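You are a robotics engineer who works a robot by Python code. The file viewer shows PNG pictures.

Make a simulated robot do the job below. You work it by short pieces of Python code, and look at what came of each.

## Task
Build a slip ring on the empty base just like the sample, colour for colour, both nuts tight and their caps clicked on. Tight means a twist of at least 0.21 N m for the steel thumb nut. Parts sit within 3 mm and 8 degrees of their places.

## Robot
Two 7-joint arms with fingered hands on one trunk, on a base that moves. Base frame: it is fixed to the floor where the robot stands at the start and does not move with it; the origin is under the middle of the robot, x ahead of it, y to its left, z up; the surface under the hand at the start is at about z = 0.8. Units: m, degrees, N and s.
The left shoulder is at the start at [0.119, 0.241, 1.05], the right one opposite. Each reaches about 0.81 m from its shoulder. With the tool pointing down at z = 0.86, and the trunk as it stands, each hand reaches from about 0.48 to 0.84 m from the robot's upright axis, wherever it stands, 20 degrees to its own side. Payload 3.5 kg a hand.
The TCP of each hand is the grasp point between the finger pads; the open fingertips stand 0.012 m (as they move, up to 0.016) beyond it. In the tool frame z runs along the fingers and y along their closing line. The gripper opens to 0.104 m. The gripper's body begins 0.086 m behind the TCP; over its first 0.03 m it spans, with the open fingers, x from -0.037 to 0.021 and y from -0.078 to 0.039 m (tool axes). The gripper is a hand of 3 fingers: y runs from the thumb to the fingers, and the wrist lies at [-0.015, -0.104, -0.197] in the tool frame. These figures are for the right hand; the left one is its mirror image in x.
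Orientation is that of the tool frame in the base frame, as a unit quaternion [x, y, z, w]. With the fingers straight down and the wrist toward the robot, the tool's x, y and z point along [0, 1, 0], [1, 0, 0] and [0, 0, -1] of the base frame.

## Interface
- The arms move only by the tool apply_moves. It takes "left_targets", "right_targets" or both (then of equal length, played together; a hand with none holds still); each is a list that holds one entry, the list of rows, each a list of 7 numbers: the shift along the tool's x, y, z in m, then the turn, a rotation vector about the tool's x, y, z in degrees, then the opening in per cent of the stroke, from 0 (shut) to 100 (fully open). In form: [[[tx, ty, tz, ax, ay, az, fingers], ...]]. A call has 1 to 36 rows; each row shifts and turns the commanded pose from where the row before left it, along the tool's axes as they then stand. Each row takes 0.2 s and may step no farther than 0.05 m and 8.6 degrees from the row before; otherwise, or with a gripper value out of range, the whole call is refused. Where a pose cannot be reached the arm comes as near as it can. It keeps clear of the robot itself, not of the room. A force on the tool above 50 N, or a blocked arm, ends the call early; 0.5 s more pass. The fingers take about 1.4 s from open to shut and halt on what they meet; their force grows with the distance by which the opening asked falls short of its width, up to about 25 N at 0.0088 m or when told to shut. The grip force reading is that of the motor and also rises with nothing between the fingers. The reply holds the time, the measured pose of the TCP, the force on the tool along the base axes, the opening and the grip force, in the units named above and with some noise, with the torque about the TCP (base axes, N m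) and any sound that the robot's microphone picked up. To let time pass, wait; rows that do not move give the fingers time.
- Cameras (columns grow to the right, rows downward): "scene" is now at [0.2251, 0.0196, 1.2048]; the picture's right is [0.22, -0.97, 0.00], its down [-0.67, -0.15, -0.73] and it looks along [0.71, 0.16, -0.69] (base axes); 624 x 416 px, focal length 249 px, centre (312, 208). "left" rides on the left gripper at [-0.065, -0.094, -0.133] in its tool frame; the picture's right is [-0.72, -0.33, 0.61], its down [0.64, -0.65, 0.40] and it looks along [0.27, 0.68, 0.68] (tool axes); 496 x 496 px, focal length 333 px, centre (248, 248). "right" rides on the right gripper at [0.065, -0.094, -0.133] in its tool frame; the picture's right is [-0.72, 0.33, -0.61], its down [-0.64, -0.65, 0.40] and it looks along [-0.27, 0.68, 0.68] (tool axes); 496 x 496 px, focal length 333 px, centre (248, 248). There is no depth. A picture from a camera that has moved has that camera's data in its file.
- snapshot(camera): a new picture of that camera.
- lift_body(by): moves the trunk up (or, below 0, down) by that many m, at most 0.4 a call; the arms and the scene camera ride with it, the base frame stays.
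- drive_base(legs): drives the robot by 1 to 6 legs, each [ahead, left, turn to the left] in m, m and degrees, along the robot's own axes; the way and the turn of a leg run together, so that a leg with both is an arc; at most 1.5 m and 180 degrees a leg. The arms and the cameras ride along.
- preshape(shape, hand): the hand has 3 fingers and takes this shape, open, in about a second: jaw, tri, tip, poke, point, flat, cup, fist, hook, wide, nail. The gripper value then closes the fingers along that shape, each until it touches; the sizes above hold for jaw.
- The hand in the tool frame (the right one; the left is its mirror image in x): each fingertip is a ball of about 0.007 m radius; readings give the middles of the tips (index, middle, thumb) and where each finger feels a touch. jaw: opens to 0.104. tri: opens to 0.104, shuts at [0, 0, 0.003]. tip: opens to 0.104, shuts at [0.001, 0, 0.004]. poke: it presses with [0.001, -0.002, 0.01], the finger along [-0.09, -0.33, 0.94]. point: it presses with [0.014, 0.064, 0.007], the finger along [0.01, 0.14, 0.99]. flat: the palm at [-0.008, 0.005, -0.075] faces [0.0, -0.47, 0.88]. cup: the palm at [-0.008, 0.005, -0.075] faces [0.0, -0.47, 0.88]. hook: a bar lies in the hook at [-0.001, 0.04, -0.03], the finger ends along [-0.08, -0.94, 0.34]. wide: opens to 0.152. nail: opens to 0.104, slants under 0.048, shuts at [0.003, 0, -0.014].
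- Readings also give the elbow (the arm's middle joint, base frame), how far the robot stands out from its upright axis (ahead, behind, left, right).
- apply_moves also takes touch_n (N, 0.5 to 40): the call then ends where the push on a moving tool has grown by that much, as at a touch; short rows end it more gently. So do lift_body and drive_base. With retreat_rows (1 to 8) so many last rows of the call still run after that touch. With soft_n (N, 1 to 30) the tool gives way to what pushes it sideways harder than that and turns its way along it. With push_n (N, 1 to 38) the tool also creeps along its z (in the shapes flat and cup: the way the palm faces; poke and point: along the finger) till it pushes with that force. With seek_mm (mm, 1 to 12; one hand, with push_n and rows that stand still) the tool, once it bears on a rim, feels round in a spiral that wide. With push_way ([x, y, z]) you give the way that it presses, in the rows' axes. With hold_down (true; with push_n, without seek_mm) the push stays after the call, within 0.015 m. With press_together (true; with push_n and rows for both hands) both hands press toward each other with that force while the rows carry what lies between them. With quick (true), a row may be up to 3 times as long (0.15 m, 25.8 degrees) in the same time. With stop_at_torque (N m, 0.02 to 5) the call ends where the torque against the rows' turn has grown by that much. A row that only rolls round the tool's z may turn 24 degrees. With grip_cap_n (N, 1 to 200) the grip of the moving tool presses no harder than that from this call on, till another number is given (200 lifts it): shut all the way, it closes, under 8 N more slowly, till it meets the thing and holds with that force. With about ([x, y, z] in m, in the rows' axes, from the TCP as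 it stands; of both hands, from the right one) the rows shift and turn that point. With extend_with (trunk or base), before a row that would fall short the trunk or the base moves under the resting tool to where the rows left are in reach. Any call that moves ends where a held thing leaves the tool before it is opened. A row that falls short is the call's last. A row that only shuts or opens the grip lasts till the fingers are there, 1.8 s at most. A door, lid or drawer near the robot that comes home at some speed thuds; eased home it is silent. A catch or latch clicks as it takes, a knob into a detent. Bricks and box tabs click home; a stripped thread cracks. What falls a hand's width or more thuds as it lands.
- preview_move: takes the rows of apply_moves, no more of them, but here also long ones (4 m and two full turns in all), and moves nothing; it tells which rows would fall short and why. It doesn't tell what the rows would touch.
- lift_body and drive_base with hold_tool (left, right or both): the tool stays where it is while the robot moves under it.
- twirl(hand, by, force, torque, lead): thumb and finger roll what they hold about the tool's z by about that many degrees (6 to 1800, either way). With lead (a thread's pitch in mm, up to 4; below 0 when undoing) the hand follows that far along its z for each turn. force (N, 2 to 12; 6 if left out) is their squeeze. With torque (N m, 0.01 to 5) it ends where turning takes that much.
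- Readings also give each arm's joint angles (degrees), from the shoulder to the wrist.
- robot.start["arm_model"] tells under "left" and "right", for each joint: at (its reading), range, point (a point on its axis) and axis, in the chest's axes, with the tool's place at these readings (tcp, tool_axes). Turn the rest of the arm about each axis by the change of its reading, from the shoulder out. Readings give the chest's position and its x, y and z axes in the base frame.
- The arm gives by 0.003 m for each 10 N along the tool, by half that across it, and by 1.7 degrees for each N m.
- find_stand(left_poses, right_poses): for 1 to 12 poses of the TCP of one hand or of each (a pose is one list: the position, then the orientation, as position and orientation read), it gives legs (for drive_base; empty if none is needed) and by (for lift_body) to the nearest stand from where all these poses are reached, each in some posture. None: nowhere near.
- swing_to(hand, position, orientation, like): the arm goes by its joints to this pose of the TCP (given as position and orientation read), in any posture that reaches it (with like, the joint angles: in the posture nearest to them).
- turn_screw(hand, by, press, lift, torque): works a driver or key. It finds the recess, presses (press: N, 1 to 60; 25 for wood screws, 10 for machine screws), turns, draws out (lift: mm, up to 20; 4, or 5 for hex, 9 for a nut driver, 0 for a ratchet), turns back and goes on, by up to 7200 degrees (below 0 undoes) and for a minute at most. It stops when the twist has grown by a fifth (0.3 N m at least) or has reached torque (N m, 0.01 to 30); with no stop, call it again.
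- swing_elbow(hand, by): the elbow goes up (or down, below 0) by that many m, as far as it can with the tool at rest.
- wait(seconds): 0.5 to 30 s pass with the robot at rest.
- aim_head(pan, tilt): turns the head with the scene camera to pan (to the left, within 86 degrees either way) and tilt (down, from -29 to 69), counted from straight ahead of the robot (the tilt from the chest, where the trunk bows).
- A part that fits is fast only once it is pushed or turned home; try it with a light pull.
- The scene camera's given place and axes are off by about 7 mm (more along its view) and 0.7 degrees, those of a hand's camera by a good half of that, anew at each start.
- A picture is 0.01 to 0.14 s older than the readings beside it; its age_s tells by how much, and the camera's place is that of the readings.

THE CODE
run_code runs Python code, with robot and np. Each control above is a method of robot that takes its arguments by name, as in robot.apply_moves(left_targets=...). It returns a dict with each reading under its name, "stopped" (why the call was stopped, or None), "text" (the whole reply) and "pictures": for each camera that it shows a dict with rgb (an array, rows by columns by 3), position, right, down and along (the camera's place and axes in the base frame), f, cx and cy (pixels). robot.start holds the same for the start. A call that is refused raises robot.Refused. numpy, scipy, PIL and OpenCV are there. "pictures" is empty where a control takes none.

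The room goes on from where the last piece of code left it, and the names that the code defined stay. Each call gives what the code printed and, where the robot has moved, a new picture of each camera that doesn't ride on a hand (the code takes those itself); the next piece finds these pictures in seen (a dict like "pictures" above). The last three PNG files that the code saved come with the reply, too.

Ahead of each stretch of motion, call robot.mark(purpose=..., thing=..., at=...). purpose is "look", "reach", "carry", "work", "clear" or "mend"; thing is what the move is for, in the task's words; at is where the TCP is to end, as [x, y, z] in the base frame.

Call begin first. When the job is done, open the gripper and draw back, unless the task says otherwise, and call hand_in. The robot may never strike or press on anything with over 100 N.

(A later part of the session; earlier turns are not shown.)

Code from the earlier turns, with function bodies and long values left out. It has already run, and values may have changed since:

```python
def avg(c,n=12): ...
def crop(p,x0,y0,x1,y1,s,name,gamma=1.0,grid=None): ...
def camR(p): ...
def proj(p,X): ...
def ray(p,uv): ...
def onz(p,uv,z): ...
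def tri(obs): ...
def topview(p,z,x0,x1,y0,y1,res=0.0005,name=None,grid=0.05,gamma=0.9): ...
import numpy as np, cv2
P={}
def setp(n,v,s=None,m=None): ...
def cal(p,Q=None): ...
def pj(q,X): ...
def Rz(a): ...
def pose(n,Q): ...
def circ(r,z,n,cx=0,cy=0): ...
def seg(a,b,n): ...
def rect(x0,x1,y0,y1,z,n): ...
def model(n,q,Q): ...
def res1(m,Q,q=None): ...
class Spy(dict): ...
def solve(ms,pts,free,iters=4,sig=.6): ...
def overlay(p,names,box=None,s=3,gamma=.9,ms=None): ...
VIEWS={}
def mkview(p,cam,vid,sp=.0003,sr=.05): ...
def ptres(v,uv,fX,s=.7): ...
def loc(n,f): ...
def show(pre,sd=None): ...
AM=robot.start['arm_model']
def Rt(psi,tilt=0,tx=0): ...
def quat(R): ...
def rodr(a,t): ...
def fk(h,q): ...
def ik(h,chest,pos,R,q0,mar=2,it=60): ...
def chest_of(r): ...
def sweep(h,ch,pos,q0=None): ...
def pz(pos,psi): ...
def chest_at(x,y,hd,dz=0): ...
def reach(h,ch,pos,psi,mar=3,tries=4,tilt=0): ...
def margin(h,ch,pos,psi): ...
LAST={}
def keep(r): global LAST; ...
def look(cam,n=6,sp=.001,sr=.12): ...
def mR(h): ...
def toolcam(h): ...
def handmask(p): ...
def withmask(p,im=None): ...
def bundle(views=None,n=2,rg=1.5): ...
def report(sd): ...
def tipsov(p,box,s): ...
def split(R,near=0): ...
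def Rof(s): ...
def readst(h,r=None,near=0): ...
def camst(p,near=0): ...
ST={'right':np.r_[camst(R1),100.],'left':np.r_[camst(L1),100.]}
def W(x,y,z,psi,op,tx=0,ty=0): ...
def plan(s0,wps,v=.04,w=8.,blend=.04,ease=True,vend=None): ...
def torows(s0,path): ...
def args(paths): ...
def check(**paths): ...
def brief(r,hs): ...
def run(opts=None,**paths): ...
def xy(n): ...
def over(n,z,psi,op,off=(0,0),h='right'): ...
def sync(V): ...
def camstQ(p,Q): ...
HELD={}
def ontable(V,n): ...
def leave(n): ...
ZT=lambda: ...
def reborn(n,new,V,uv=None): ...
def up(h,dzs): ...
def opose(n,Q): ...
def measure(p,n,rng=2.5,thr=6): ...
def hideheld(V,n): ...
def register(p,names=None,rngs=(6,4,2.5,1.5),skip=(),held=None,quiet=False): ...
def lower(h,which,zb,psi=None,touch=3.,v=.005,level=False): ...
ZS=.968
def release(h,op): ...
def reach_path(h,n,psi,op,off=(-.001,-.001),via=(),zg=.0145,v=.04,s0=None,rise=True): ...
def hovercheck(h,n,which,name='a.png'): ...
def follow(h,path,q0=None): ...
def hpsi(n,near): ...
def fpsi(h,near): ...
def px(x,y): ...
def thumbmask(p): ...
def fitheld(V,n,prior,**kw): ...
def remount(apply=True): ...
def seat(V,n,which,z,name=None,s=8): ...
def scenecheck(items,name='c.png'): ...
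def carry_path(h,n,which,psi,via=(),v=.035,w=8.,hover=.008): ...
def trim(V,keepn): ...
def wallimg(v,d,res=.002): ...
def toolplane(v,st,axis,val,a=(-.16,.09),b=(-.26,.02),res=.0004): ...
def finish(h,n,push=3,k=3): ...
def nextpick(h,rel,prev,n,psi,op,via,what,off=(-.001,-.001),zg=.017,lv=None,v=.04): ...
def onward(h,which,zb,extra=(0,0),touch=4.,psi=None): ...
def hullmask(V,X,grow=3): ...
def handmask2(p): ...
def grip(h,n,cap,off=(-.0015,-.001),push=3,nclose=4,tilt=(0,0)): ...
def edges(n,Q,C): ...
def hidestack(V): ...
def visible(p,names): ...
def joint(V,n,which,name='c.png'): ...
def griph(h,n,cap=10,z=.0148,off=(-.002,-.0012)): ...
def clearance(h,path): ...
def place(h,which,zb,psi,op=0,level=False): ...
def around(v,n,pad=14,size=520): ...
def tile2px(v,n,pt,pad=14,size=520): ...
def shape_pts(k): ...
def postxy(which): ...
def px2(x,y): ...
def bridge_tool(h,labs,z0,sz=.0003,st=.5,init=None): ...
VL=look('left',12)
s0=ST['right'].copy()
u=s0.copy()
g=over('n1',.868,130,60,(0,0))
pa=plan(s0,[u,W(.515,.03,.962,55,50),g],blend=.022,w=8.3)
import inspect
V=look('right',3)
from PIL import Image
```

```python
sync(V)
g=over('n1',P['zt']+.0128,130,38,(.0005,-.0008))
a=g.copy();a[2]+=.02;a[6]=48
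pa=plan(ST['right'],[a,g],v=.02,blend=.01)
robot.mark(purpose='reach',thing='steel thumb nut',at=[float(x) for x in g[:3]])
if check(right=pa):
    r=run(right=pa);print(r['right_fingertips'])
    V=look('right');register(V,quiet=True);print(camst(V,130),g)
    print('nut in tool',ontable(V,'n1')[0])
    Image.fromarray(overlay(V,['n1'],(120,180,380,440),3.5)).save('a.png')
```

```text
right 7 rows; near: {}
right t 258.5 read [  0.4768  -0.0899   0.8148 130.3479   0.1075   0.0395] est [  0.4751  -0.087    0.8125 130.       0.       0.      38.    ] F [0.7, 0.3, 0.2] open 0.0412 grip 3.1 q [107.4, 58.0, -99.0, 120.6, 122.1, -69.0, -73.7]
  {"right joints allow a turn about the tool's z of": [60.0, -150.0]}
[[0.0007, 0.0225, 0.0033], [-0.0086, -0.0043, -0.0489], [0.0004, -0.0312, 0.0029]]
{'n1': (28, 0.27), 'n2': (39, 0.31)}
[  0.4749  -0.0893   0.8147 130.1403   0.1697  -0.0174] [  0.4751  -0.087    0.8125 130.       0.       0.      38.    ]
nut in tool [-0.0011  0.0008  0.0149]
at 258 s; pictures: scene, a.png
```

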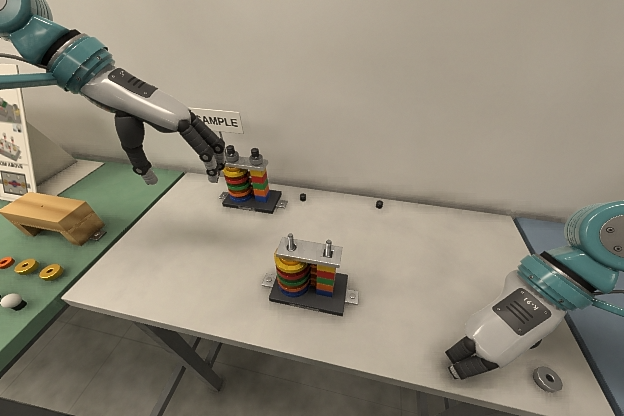

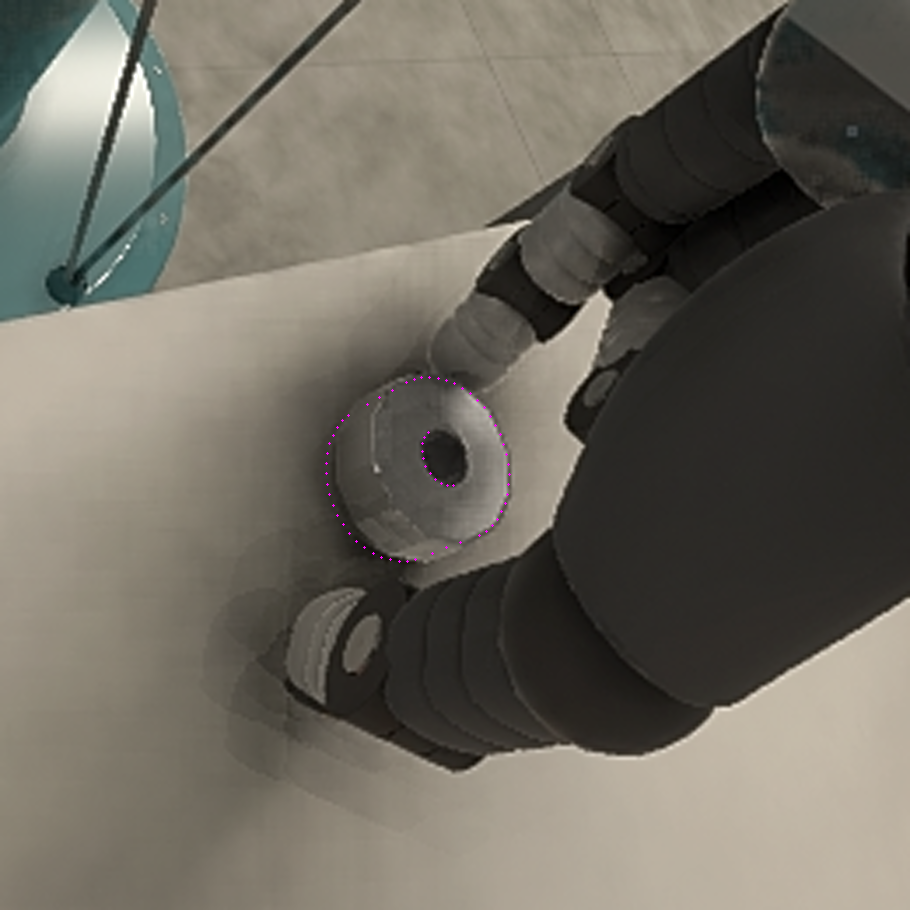

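```python
sync(V)
g=over('n1',P['zt']+.0125,130,38,(.0005,-.0015));c=g.copy();c[6]=0
robot.mark(purpose='reach',thing='steel thumb nut',at=[float(x) for x in g[:3]])
r=run(dict(grip_cap_n=9),right=np.array([g,g,c]));print(r['right_fingertips'])
V=look('right');register(V,skip=('n1',),quiet=True);print(sync(V))
HELD['right']=fitheld(V,'n1',ontable(V,'n1'),sp=(.003,.003,.0003),st=.5,sa=8)
Image.fromarray(overlay(V,['H'],(160,220,340,400),5)).save('a.png')
```

```text
right t 260.1 read [  0.4756  -0.087    0.812  129.8781  -0.0686  -0.1468] est [  0.4746  -0.0864   0.8122 130.       0.       0.       0.    ] F [0.4, -0.1, 2.1] open 0.0189 grip 7.3 q [107.3, 57.5, -99.1, 120.8, 121.5, -68.5, -72.7]
  {'left_mean force': [0.01, -0.05, -0.13], 'right_mean force': [-0.03, -0.21, 0.18], 'right_touch': [[0.0014, 0.0149, 0.007], None, [0.0008, -0.0135, 0.0043]], "right joints allow a turn about the tool's z of": [60.0, -150.0]}
[[-0.0002, 0.0194, 0.0042], [-0.0085, -0.0036, -0.0472], [0.0, -0.0186, 0.0047]]
{'n2': (38, 0.27)}
[  0.4743  -0.0866   0.8133 129.8246  -0.1703  -0.1269   0.    ]
H.x=474.62±0.39  H.y=-86.80±0.42  H.z=799.74±0.30  H.a=0.00  H.tx=0.08±0.49  H.ty=-0.01±0.49
held in tool mm [-0.2 -0.3 13.6] edges 17 res 0.56
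at 260 s; pictures: scene, a.png
```

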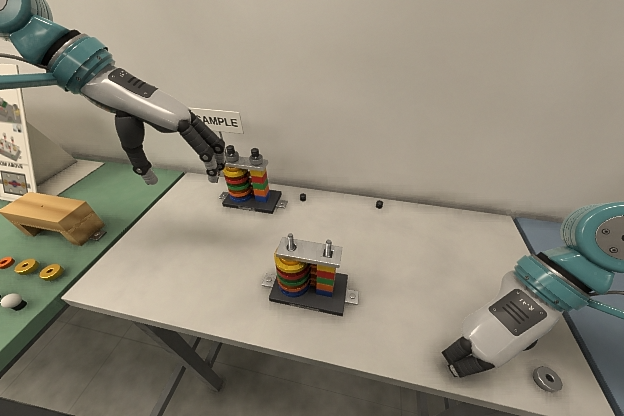

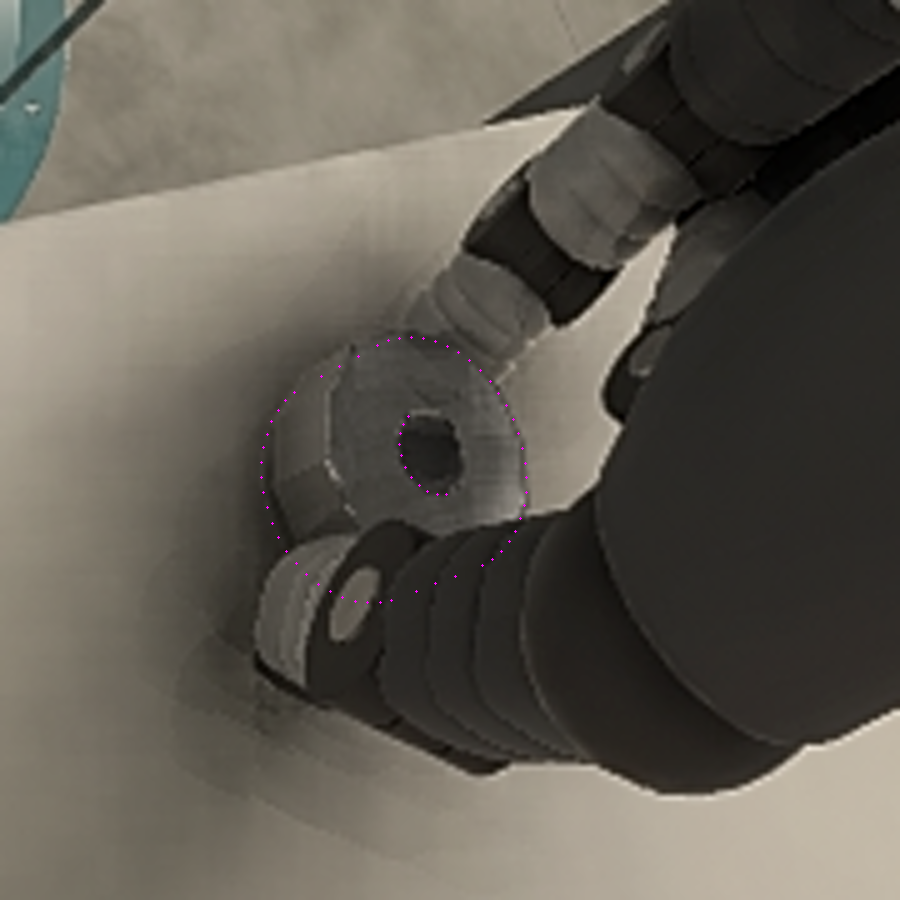

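```python
CH=chest_of(LAST)
for w in('rd','sq'):
    for z in(.951,.923):
        print(w,z,[(p,margin('right',CH,np.r_[postxy(w),z],p)) for p in(0,20,40,60,80,100,120,140,160,180)])
print(np.array(AM['right']['range']))
```

```text
rd 0.951 [(0, 15), (20, 15), (40, 15), (60, 15), (80, 15), (100, 15), (120, 15), (140, 15), (160, 15), (180, 6)]
rd 0.923 [(0, 15), (20, 15), (40, 15), (60, 15), (80, 15), (100, 15), (120, 15), (140, 15), (160, 15), (180, 6)]
sq 0.951 [(0, 15), (20, 15), (40, 15), (60, 15), (80, 15), (100, 15), (120, 15), (140, 15), (160, 15), (180, 10)]
sq 0.923 [(0, 15), (20, 15), (40, 15), (60, 15), (80, 15), (100, 15), (120, 15), (140, 15), (160, 15), (180, 15)]
[[ -66.  170.]
 [ -23.  147.]
 [-147.  147.]
 [   2.  144.]
 [-164.  164.]
 [-115.  115.]
 [-172.  172.]]
at 260 s; pictures: none, as the robot has not moved
```

```python
leave('n1')
pa,tgt=carry_path('right','n1','rd',145,hover=.006)
robot.mark(purpose='carry',thing='steel thumb nut',at=[float(x) for x in tgt[:3]])
if check(right=pa):
    r=run(right=pa)
    V=hovercheck('right','n1','rd')
    VL=look('left');Image.fromarray(VL['rgb']).resize((992,992),Image.BICUBIC).save('b.png')
```

```text
right 15 rows; near: {'sq': (0.019, 'thumb'), 'rd': (0.012, 'thumb')}
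right t 263.6 read [  0.5286   0.1814   0.9561 145.1277   0.0485   0.1545] est [  0.525    0.1791   0.9573 145.       0.       0.       0.    ] F [-0.1, -0.2, -1.0] open 0.019 grip 9.3 q [118.5, -1.1, -87.9, 67.3, 136.3, -85.2, -72.6]
  {'right_touch': [[-0.0001, 0.0138, 0.0033], None, [0.0013, -0.0111, 0.0032]], "right joints allow a turn about the tool's z of": [160.0, -40.0]}
{'B': (7, 0.15), 'trd': (9, 0.33), 'tsq': (11, 0.2)}
[  0.5259   0.182    0.955  145.2024   0.0133   0.2609   0.    ]
H.x=525.58±0.46  H.y=183.09±0.53  H.z=941.39±0.68  H.a=15.38  H.tx=2.65±1.58  H.ty=0.75±2.14
held in tool mm [-0.7  0.8 13.7] edges 18 res 0.26
hole - post mm [0.2106 3.9736] yaw off -77.96416552815217
at 264 s; pictures: scene, a.png, b.png
```

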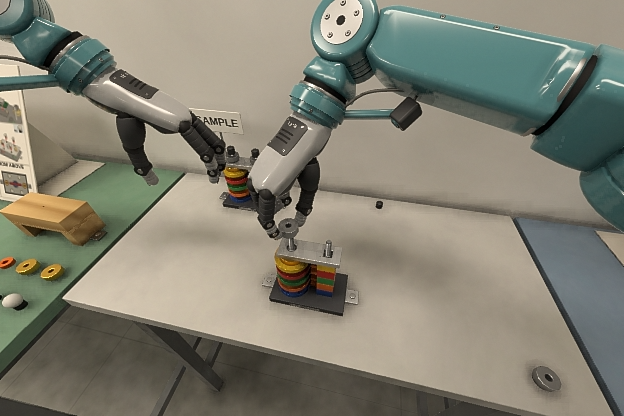

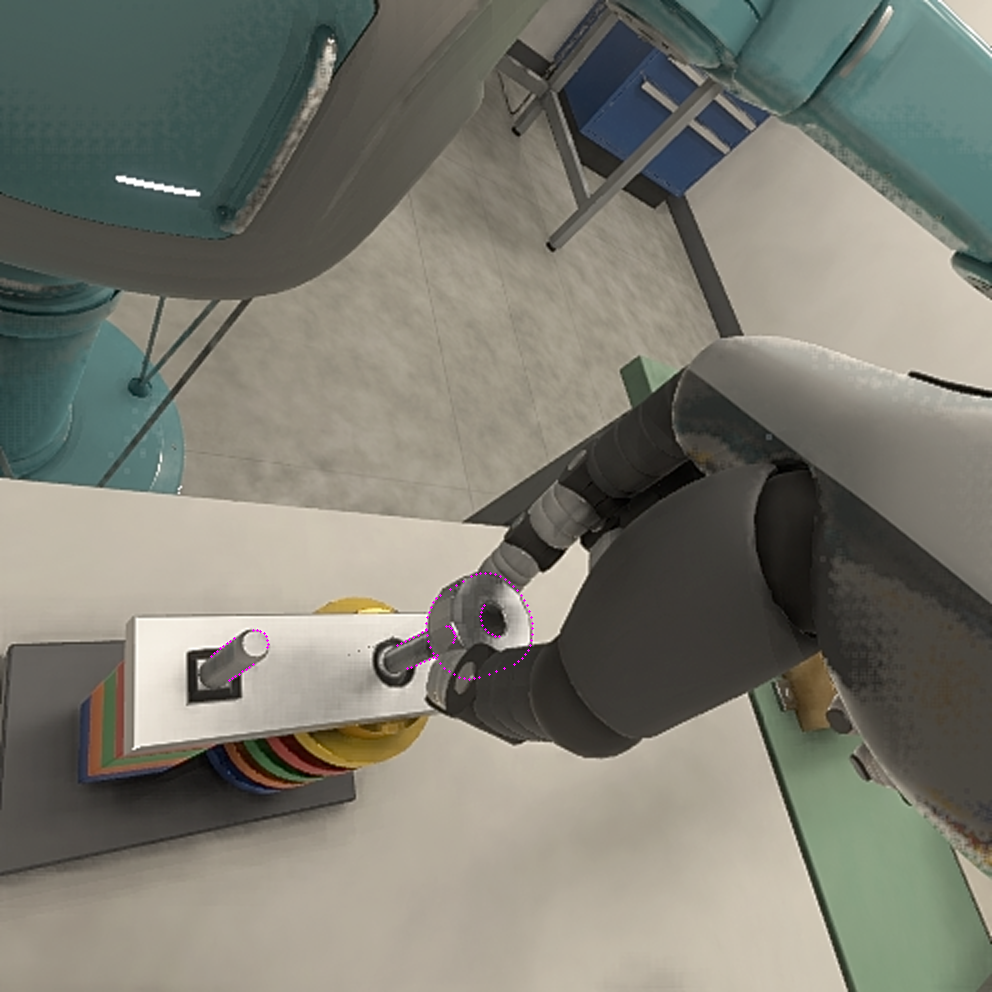

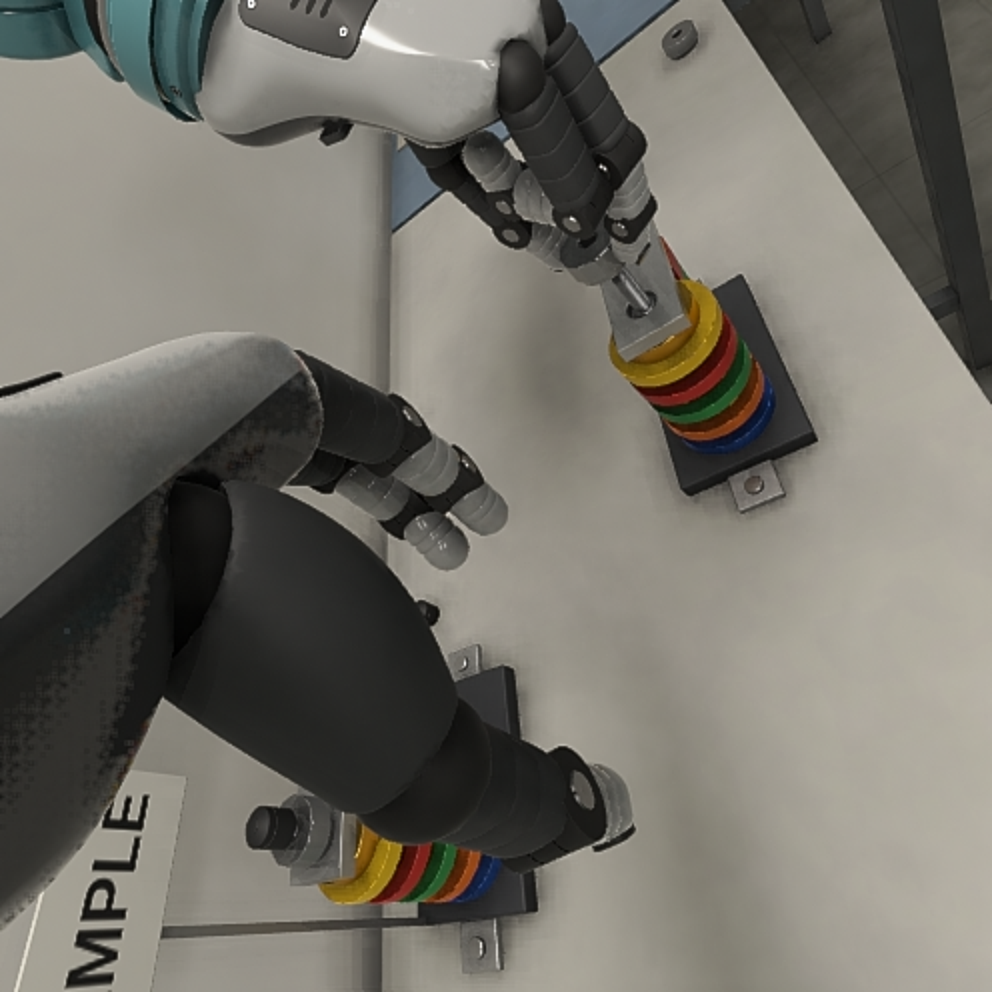

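```python
Vs=look('scene',16);X=np.r_[xy('H'),P['H.z']]+shape_pts('nut')@pose('H',P)[1].T
Vs['hide']={'held':(hullmask(Vs,X,3),())};register(Vs,quiet=True,rngs=(4,2.5,1.5))
u=pj(cal(Vs),np.r_[xy('H'),P['H.z']]);print(u)
Image.fromarray(overlay(Vs,['H','trd','tsq'],(u[0]-30,u[1]-25,u[0]+55,u[1]+35),12,.8)).save('a.png')
VL=look('left',10);VL['hide']={'held':(hullmask(VL,X,3),())};register(VL,quiet=True,rngs=(4,2.5,1.5))
u=pj(cal(VL),np.r_[xy('H'),P['H.z']]);print(u)
Image.fromarray(overlay(VL,['H','trd','B'],(u[0]-40,u[1]-40,u[0]+50,u[1]+50),11,.7)).save('b.png')
Image.fromarray(overlay(V,['H','trd','tsq'],(80,260,280,380),5,.7)).save('c.png')
```

```text
{'n2': (64, 0.19), 'c1': (9, 0.47), 'c2': (29, 0.19), 'B': (28, 0.14), 'trd': (6, 0.09), 'tsq': (23, 0.12)}
[287.4758 232.0445]
{'n2': (65, 0.23), 'c1': (17, 0.12), 'B': (20, 0.13), 'tsq': (6, 0.68)}
[302.9487 131.8758]
at 264 s; pictures: a.png, b.png, c.png
```

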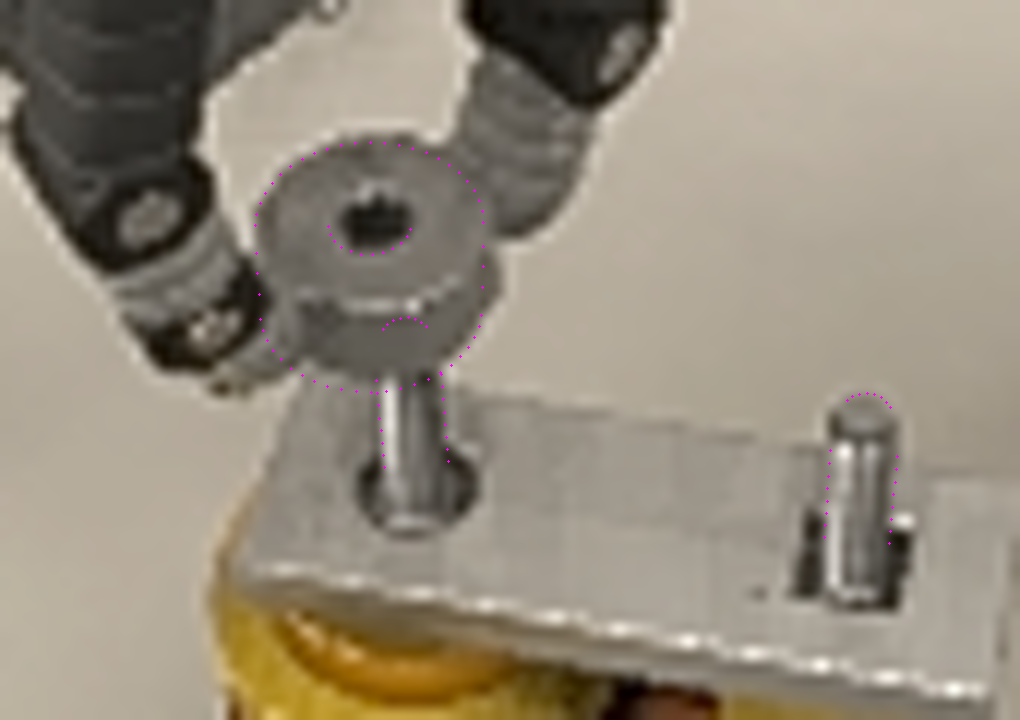

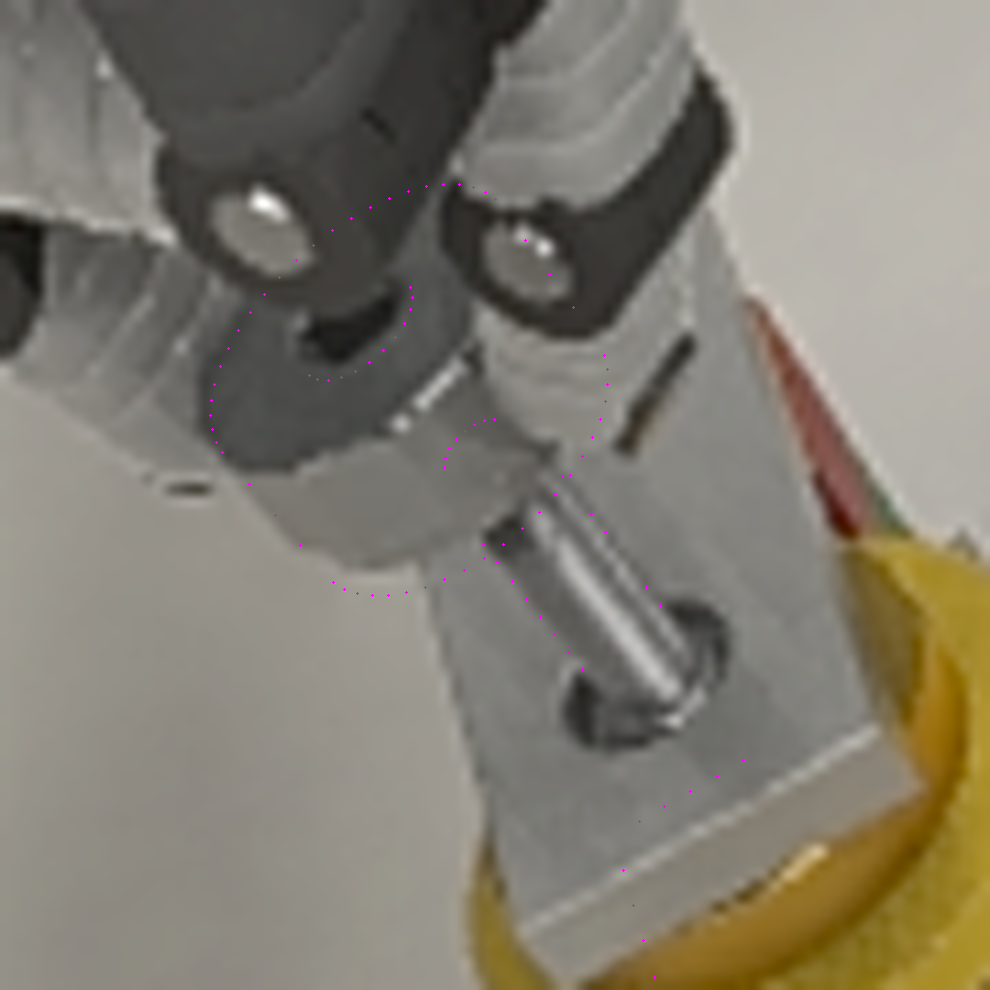

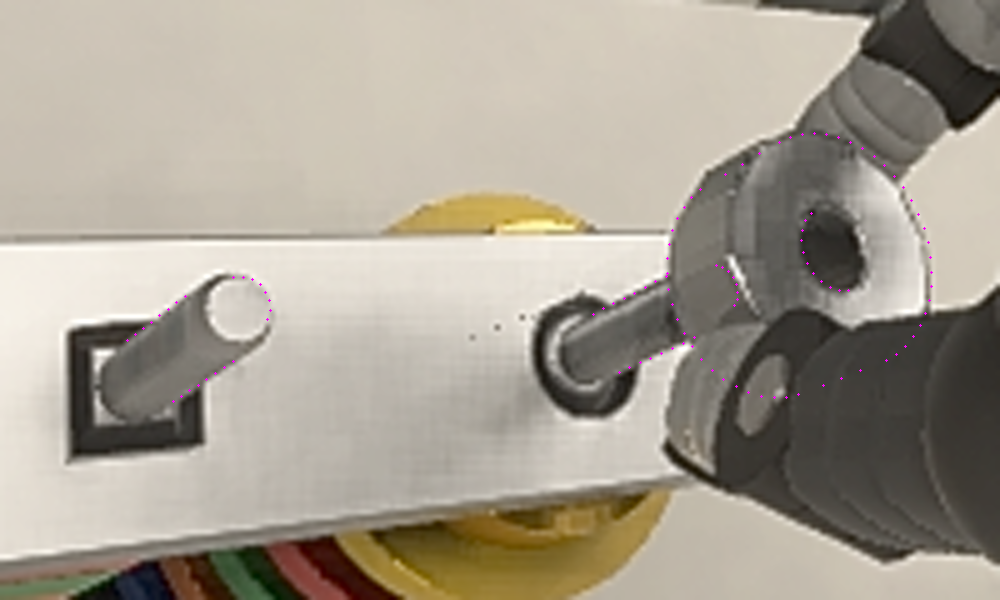

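```python
def tri3(obs):
    A=np.zeros((3,3));b=np.zeros(3)
    for p,uv,w in obs:
        q=cal(p);d=q['R']@np.array([(uv[0]-q['cx'])/q['f'],(uv[1]-q['cy'])/q['f'],1]);d/=np.linalg.norm(d)
        M=(np.eye(3)-np.outer(d,d))*w;A+=M;b+=M@q['position']
    X=np.linalg.solve(A,b);return X,[np.round(pj(cal(p),X)-uv,2) for p,uv,w in obs]
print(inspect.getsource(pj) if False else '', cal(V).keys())
top=np.r_[xy('H'),P['H.z']]+pose('H',P)[1]@[0,0,P['nut.h']]
print('model top',top,[np.round(pj(cal(v),top),2) for v in(Vs,VL,V)])
X,res=tri3([(Vs,(287.75,224.83),1),(VL,(293.1,119.4),.5),(V,(246.1,308.9),3)]);print(X,res,(X[:2]-postxy('rd'))*1e3)
```

```text
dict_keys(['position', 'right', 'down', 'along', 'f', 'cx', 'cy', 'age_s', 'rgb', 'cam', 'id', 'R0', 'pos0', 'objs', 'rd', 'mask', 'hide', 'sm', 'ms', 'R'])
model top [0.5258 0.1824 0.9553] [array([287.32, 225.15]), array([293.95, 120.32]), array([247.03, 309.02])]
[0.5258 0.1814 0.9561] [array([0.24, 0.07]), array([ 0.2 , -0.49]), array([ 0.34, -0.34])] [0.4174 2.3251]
at 264 s; pictures: none, as the robot has not moved
```

```python
pos,R=camstQ(V,P)
HELD['right']=(R.T@(X-[0,0,P['nut.h']]-pos),R.T@np.eye(3));print(HELD['right'][0])
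a=place('right','rd',ZT()+.003,145);b=place('right','rd',ZT()-.014,145)
pa=np.vstack([[a],plan(a,[b],v=.002,ease=False)])
robot.mark(purpose='carry',thing='steel thumb nut',at=[float(x) for x in b[:3]])
r=run(dict(touch_n=2.),right=pa)
V=look('right');register(V,held='n1',quiet=True);print(sync(V))
Vs=look('scene',12)
crop(Vs,257,207,342,267,12,'a.png',.8);crop(V,80,260,280,380,5,'c.png',.7)
VL=look('left',8);crop(VL,262,91,352,181,11,'b.png',.7);
```

```text
[ 0.0005 -0.0003  0.0129]
right t 266.2 read [  0.5261   0.1767   0.9382 145.0261   0.0487   0.1546] est [  0.5261   0.1767   0.9382 145.0261   0.0487   0.1546   0.    ] F [-0.5, 0.2, 0.2] open 0.021 grip 8.5 q [116.7, 0.0, -88.3, 69.6, 134.8, -83.6, -72.5]
STOPPED stopped in row 10 (right hand): the force on the tool changed by as much as was asked; the commanded pose now lies on the row's line, as far along as the tool got {'right_touch': [[-0.0006, 0.0125, 0.0042], None, [0.0008, -0.0123, 0.0032]], "right joints allow a turn about the tool's z of": [150.0, -50.0], 'stopped in row 10 (right hand)': "the force on the tool changed by as much as was asked; the commanded pose now lies on the row's line, as far along as the tool got"}
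{'B': (8, 0.19), 'tsq': (9, 0.15)}
[  0.5247   0.1794   0.9385 145.0252  -0.0076   0.1714   0.    ]
at 266 s; pictures: scene, a.png, c.png, b.png
```

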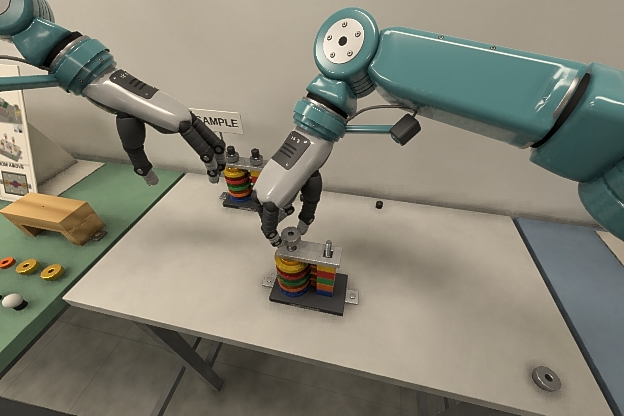

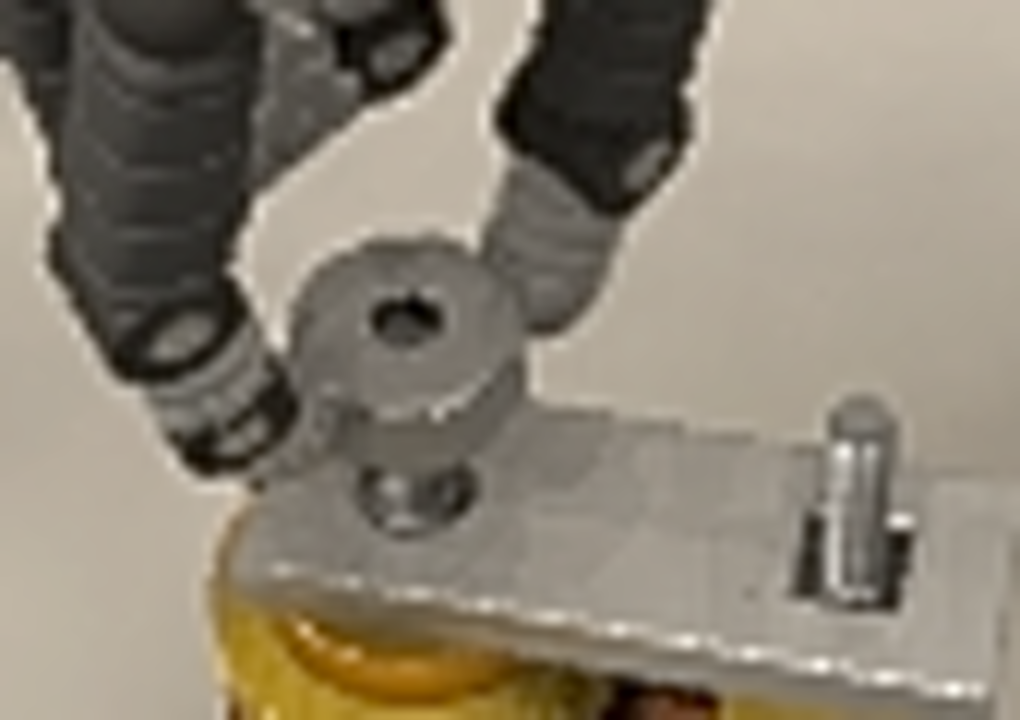

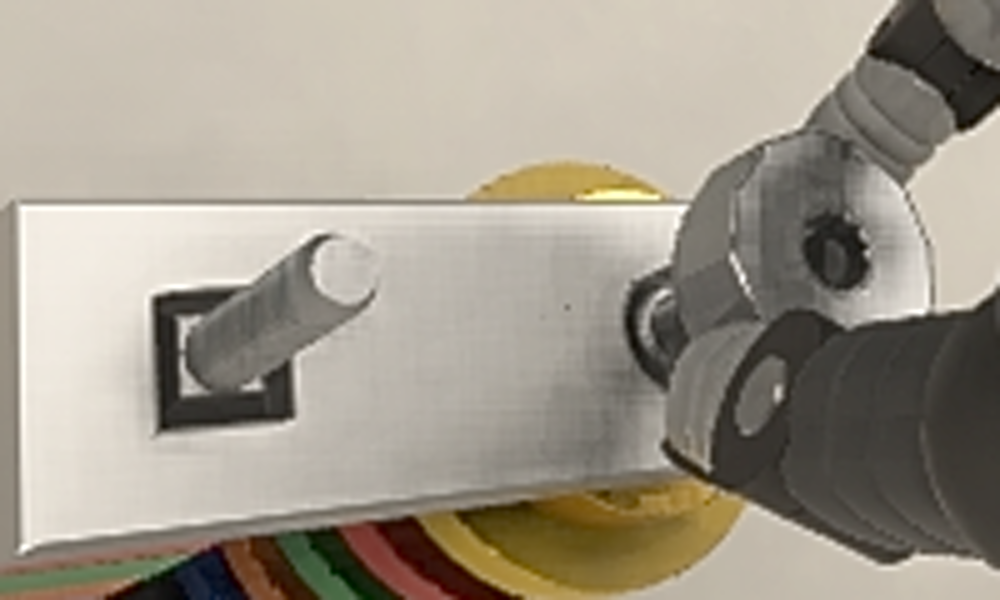

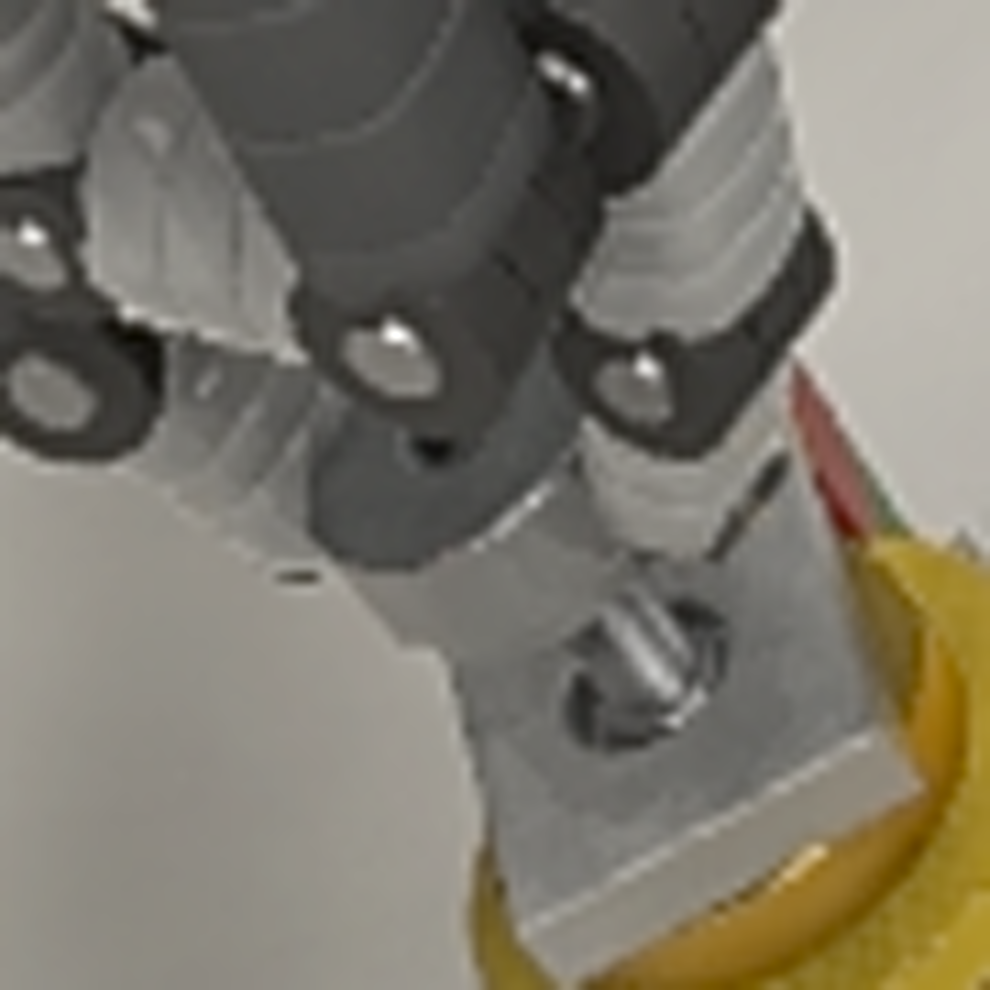

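```python
robot.mark(purpose='work',thing='steel thumb nut',at=[0.525,0.179,0.93])
r=run(dict(push_n=2.5),right=np.array([ST['right']]*4));print(r['text'][-700:])
V=look('right');register(V,held='n1',quiet=True);print(sync(V))
Vs=look('scene',12)
crop(Vs,257,207,342,267,12,'a.png',.8);crop(V,80,260,280,380,5,'c.png',.7);
```

```text
right t 267.2 read [  0.5262   0.1793   0.9357 145.0261   0.0487   0.1546] est [  0.5262   0.1793   0.9357 145.0261   0.0487   0.1546   0.    ] F [0.0, 0.8, -0.5] open 0.0209 grip 9.3 q [116.3, 0.2, -88.4, 69.9, 134.5, -83.3, -72.6]
  {'left_mean force': [0.12, 0.17, 0.39], 'right_mean force': [-0.26, 0.78, -0.35], 'right_touch': [[-0.0006, 0.0146, 0.0048], None, [-0.0004, -0.012, 0.0035]], "right joints allow a turn about the tool's z of": [150.0, -50.0]}
]
right_opening: 0.0209
right_gripper_force: 9.3
right_shape: tip
right_fingertips: [[-0.0004, 0.0182, 0.0041], [-0.0088, -0.0021, -0.0588], [-0.0005, -0.0179, 0.0029]]
right_touch: [[-0.0006, 0.0146, 0.0048], -, [-0.0004, -0.012, 0.0035]]
right_joint angles: [116.3, 0.2, -88.4, 69.9, 134.5, -83.3, -72.6]
right_elbow: [0.5123, -0.1257, 1.1034]
right joints allow a turn about the tool's z of: [150.0, -50.0]
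trunk travel left (down, up): [-0.15, 0.604]
robot x, y, heading: [0.0866, 0.0676, 2.9]
stands out: [0.595, 0.24, 0.581, 0.293]
chest position: [0.187, 0.0712, 1.0569]
chest axes: [[0.9594, 0.0464, -0.2781], [-0.0484, 0.9988, -0.0001], [0.2778, 0.0135, 0.9605]]
head pan, tilt: [12.9, 43.4]
{'B': (8, 0.13), 'tsq': (9, 0.19)}
[  0.5251   0.1787   0.9361 145.0491   0.0577   0.1876   0.    ]
at 267 s; pictures: scene, a.png, c.png
```

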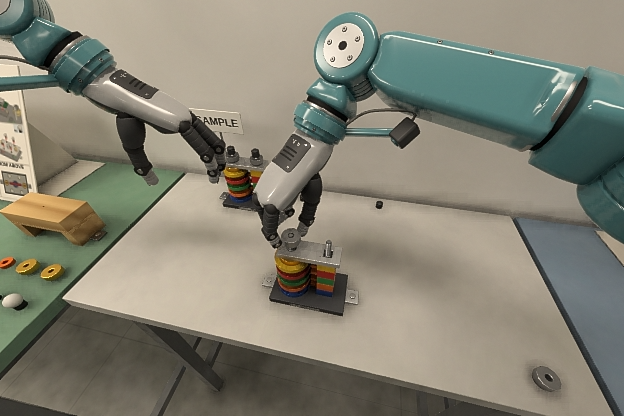

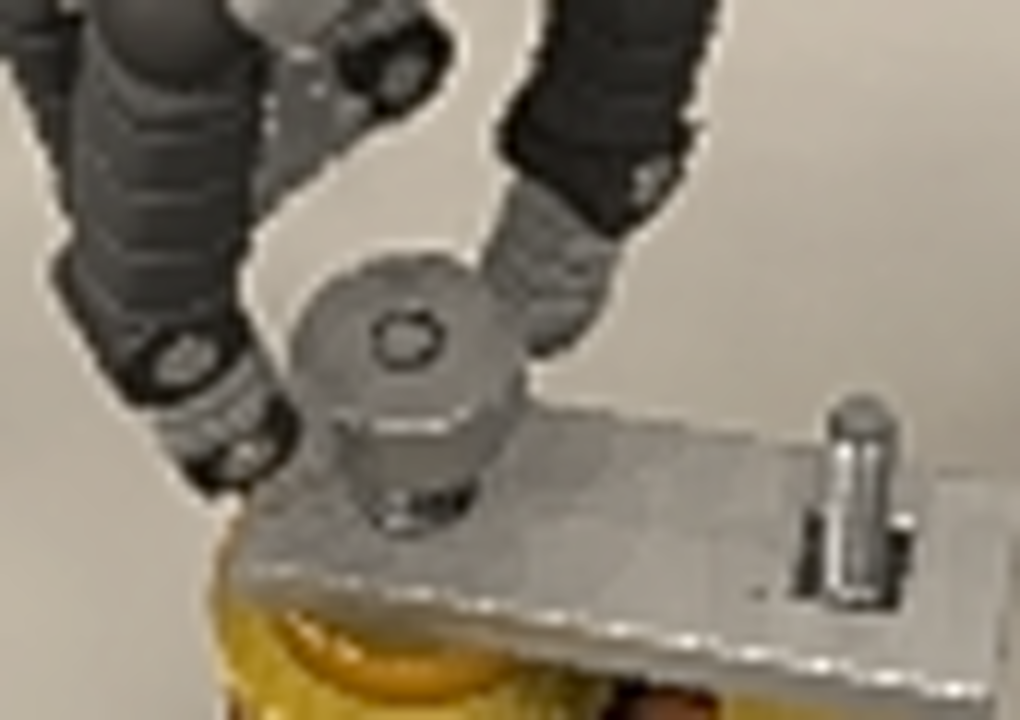

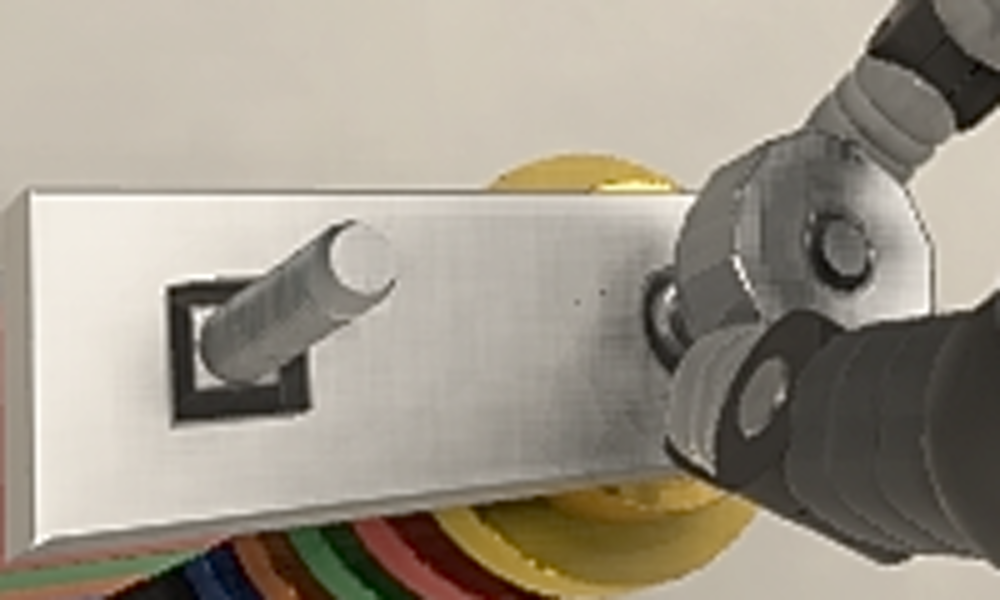

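```python
s=ST['right'].copy();b=s.copy();b[2]-=.0135
pa=plan(s,[b],v=.0015,ease=False)
robot.mark(purpose='carry',thing='steel thumb nut',at=[float(x) for x in b[:3]])
r=run(dict(touch_n=3.),right=pa)
V=look('right');register(V,held='n1',quiet=True);print(sync(V))
Vs=look('scene',12)
crop(Vs,257,207,342,267,12,'a.png',.8);crop(V,80,260,280,380,5,'c.png',.7)
VL=look('left',8);crop(VL,272,101,362,191,11,'b.png',.7);
```

```text
right t 269.7 read [  0.5274   0.1787   0.9268 145.0261   0.0487   0.1546] est [  0.5274   0.1787   0.9268 145.0261   0.0487   0.1546   0.    ] F [-0.2, 0.5, 1.6] open 0.0209 grip 9.1 q [115.3, 0.2, -88.7, 70.4, 133.6, -82.6, -72.7]
STOPPED stopped in row 10 (right hand): the force on the tool changed by as much as was asked; the commanded pose now lies on the row's line, as far along as the tool got {'right_touch': [[0.0001, 0.0135, 0.0035], None, [-0.0006, -0.0111, 0.0029]], "right joints allow a turn about the tool's z of": [140.0, -50.0], 'stopped in row 10 (right hand)': "the force on the tool changed by as much as was asked; the commanded pose now lies on the row's line, as far along as the tool got"}
{'B': (8, 0.19), 'tsq': (10, 0.1)}
[  0.5248   0.1793   0.9273 145.126   -0.0111   0.1612   0.    ]
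at 270 s; pictures: scene, a.png, c.png, b.png
```

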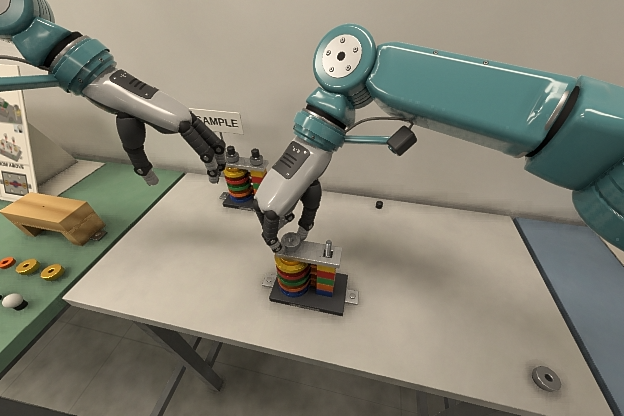

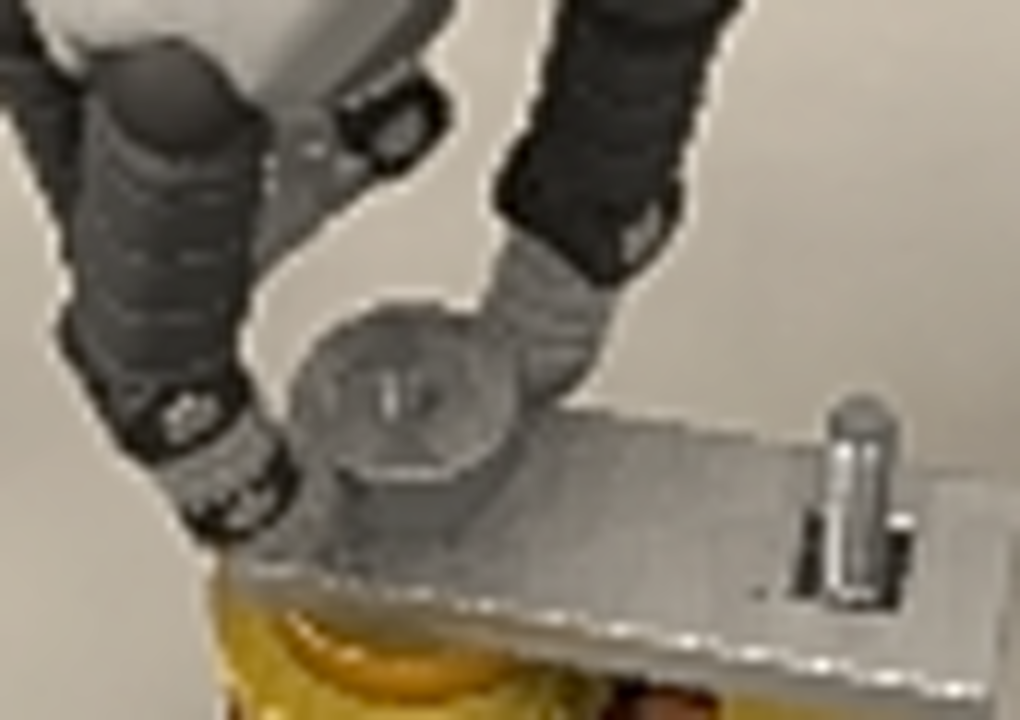

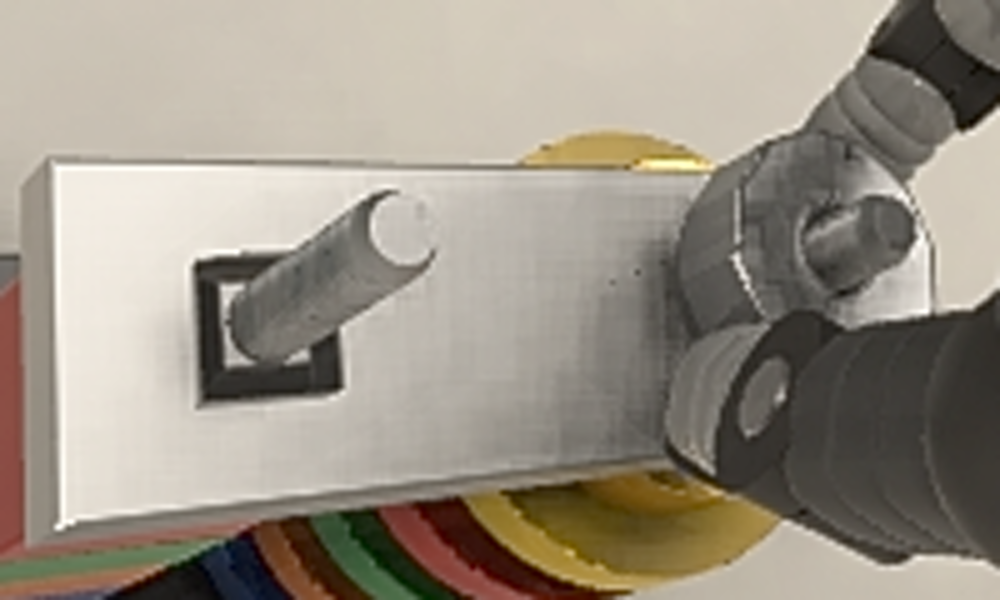

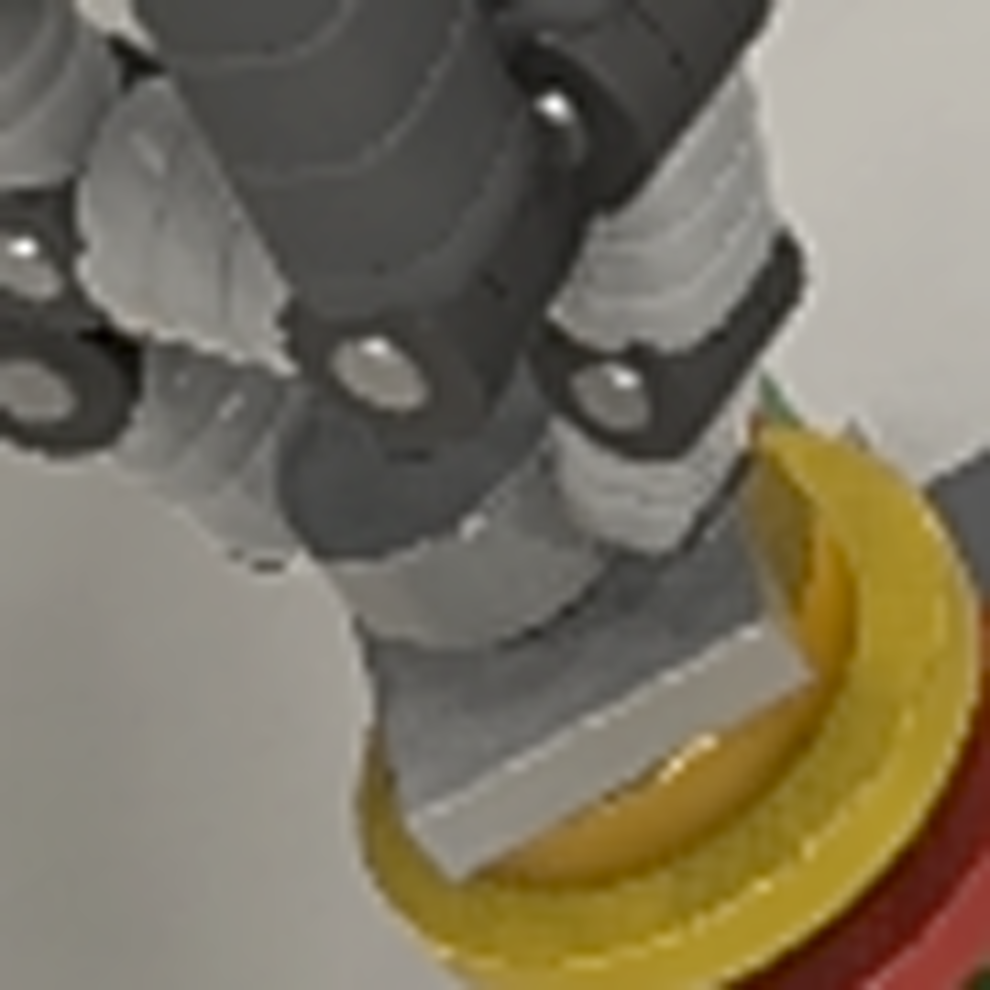

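```python
Vs0=Vs;V0=V;VL0=VL
robot.mark(purpose='work',thing='steel thumb nut',at=[0.525,0.179,0.924])
r=keep(robot.twirl(hand='right',by=540,force=7,torque=.3,lead=1.25))
print(r['text'])
ST['right']=np.r_[readst('right',r,145),r['right_opening']/.00104]
V=look('right');register(V,held='n1',quiet=True);print(sync(V))
Vs=look('scene',12)
crop(Vs,257,207,342,267,12,'a.png',.8);crop(V,80,260,280,380,5,'c.png',.7)
VL=look('left',8);crop(VL,272,101,362,191,11,'b.png',.7);
```

```text
time_s: 299.9
left_position: [0.5507, 0.3483, 0.9888]
left_orientation: [0.981, 0.193, 0.0, -0.001]
left_contact_force: [-0.2, -0.8, 0.2]
left_ft_torque: [0.01, 0.03, 0.01]
left_opening: 0.0737
left_gripper_force: 0.1
left_shape: jaw
left_fingertips: [[-0.0064, 0.043, 0.0036], [0.0106, 0.0435, 0.0044], [0.0, -0.0436, 0.0026]]
left_joint angles: [126.1, 70.6, -87.7, 109.3, 121.6, -75.2, -29.1]
left_elbow: [0.3028, 0.5943, 1.0965]
right_position: [0.5274, 0.1775, 0.9252]
right_orientation: [-0.462, 0.887, 0.001, -0.001]
right_contact_force: [0.5, -0.1, 0.3]
right_ft_torque: [-0.01, 0.02, 0.0]
right_opening: 0.0249
right_gripper_force: 0.0
right_shape: tip
right_fingertips: [[0.007, 0.0206, 0.004], [-0.0098, -0.0024, -0.0517], [-0.007, -0.021, 0.0039]]
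right_joint angles: [115.0, 0.4, -88.7, 70.5, 133.4, -82.6, -72.8]
right_elbow: [0.511, -0.128, 1.099]
trunk travel left (down, up): [-0.15, 0.604]
robot x, y, heading: [0.0866, 0.0676, 2.9]
stands out: [0.596, 0.24, 0.581, 0.294]
chest position: [0.187, 0.0711, 1.0569]
chest axes: [[0.9594, 0.0465, -0.2781], [-0.0484, 0.9988, 0.0], [0.2778, 0.0135, 0.9605]]
head pan, tilt: [12.9, 43.4]
fingers rolled: 544.0
strokes: 15
{'B': (8, 0.08), 'tsq': (9, 0.11)}
[  0.5252   0.1787   0.9251 145.0449   0.0233   0.1338  23.9423]
at 300 s; pictures: scene, a.png, c.png, b.png
```

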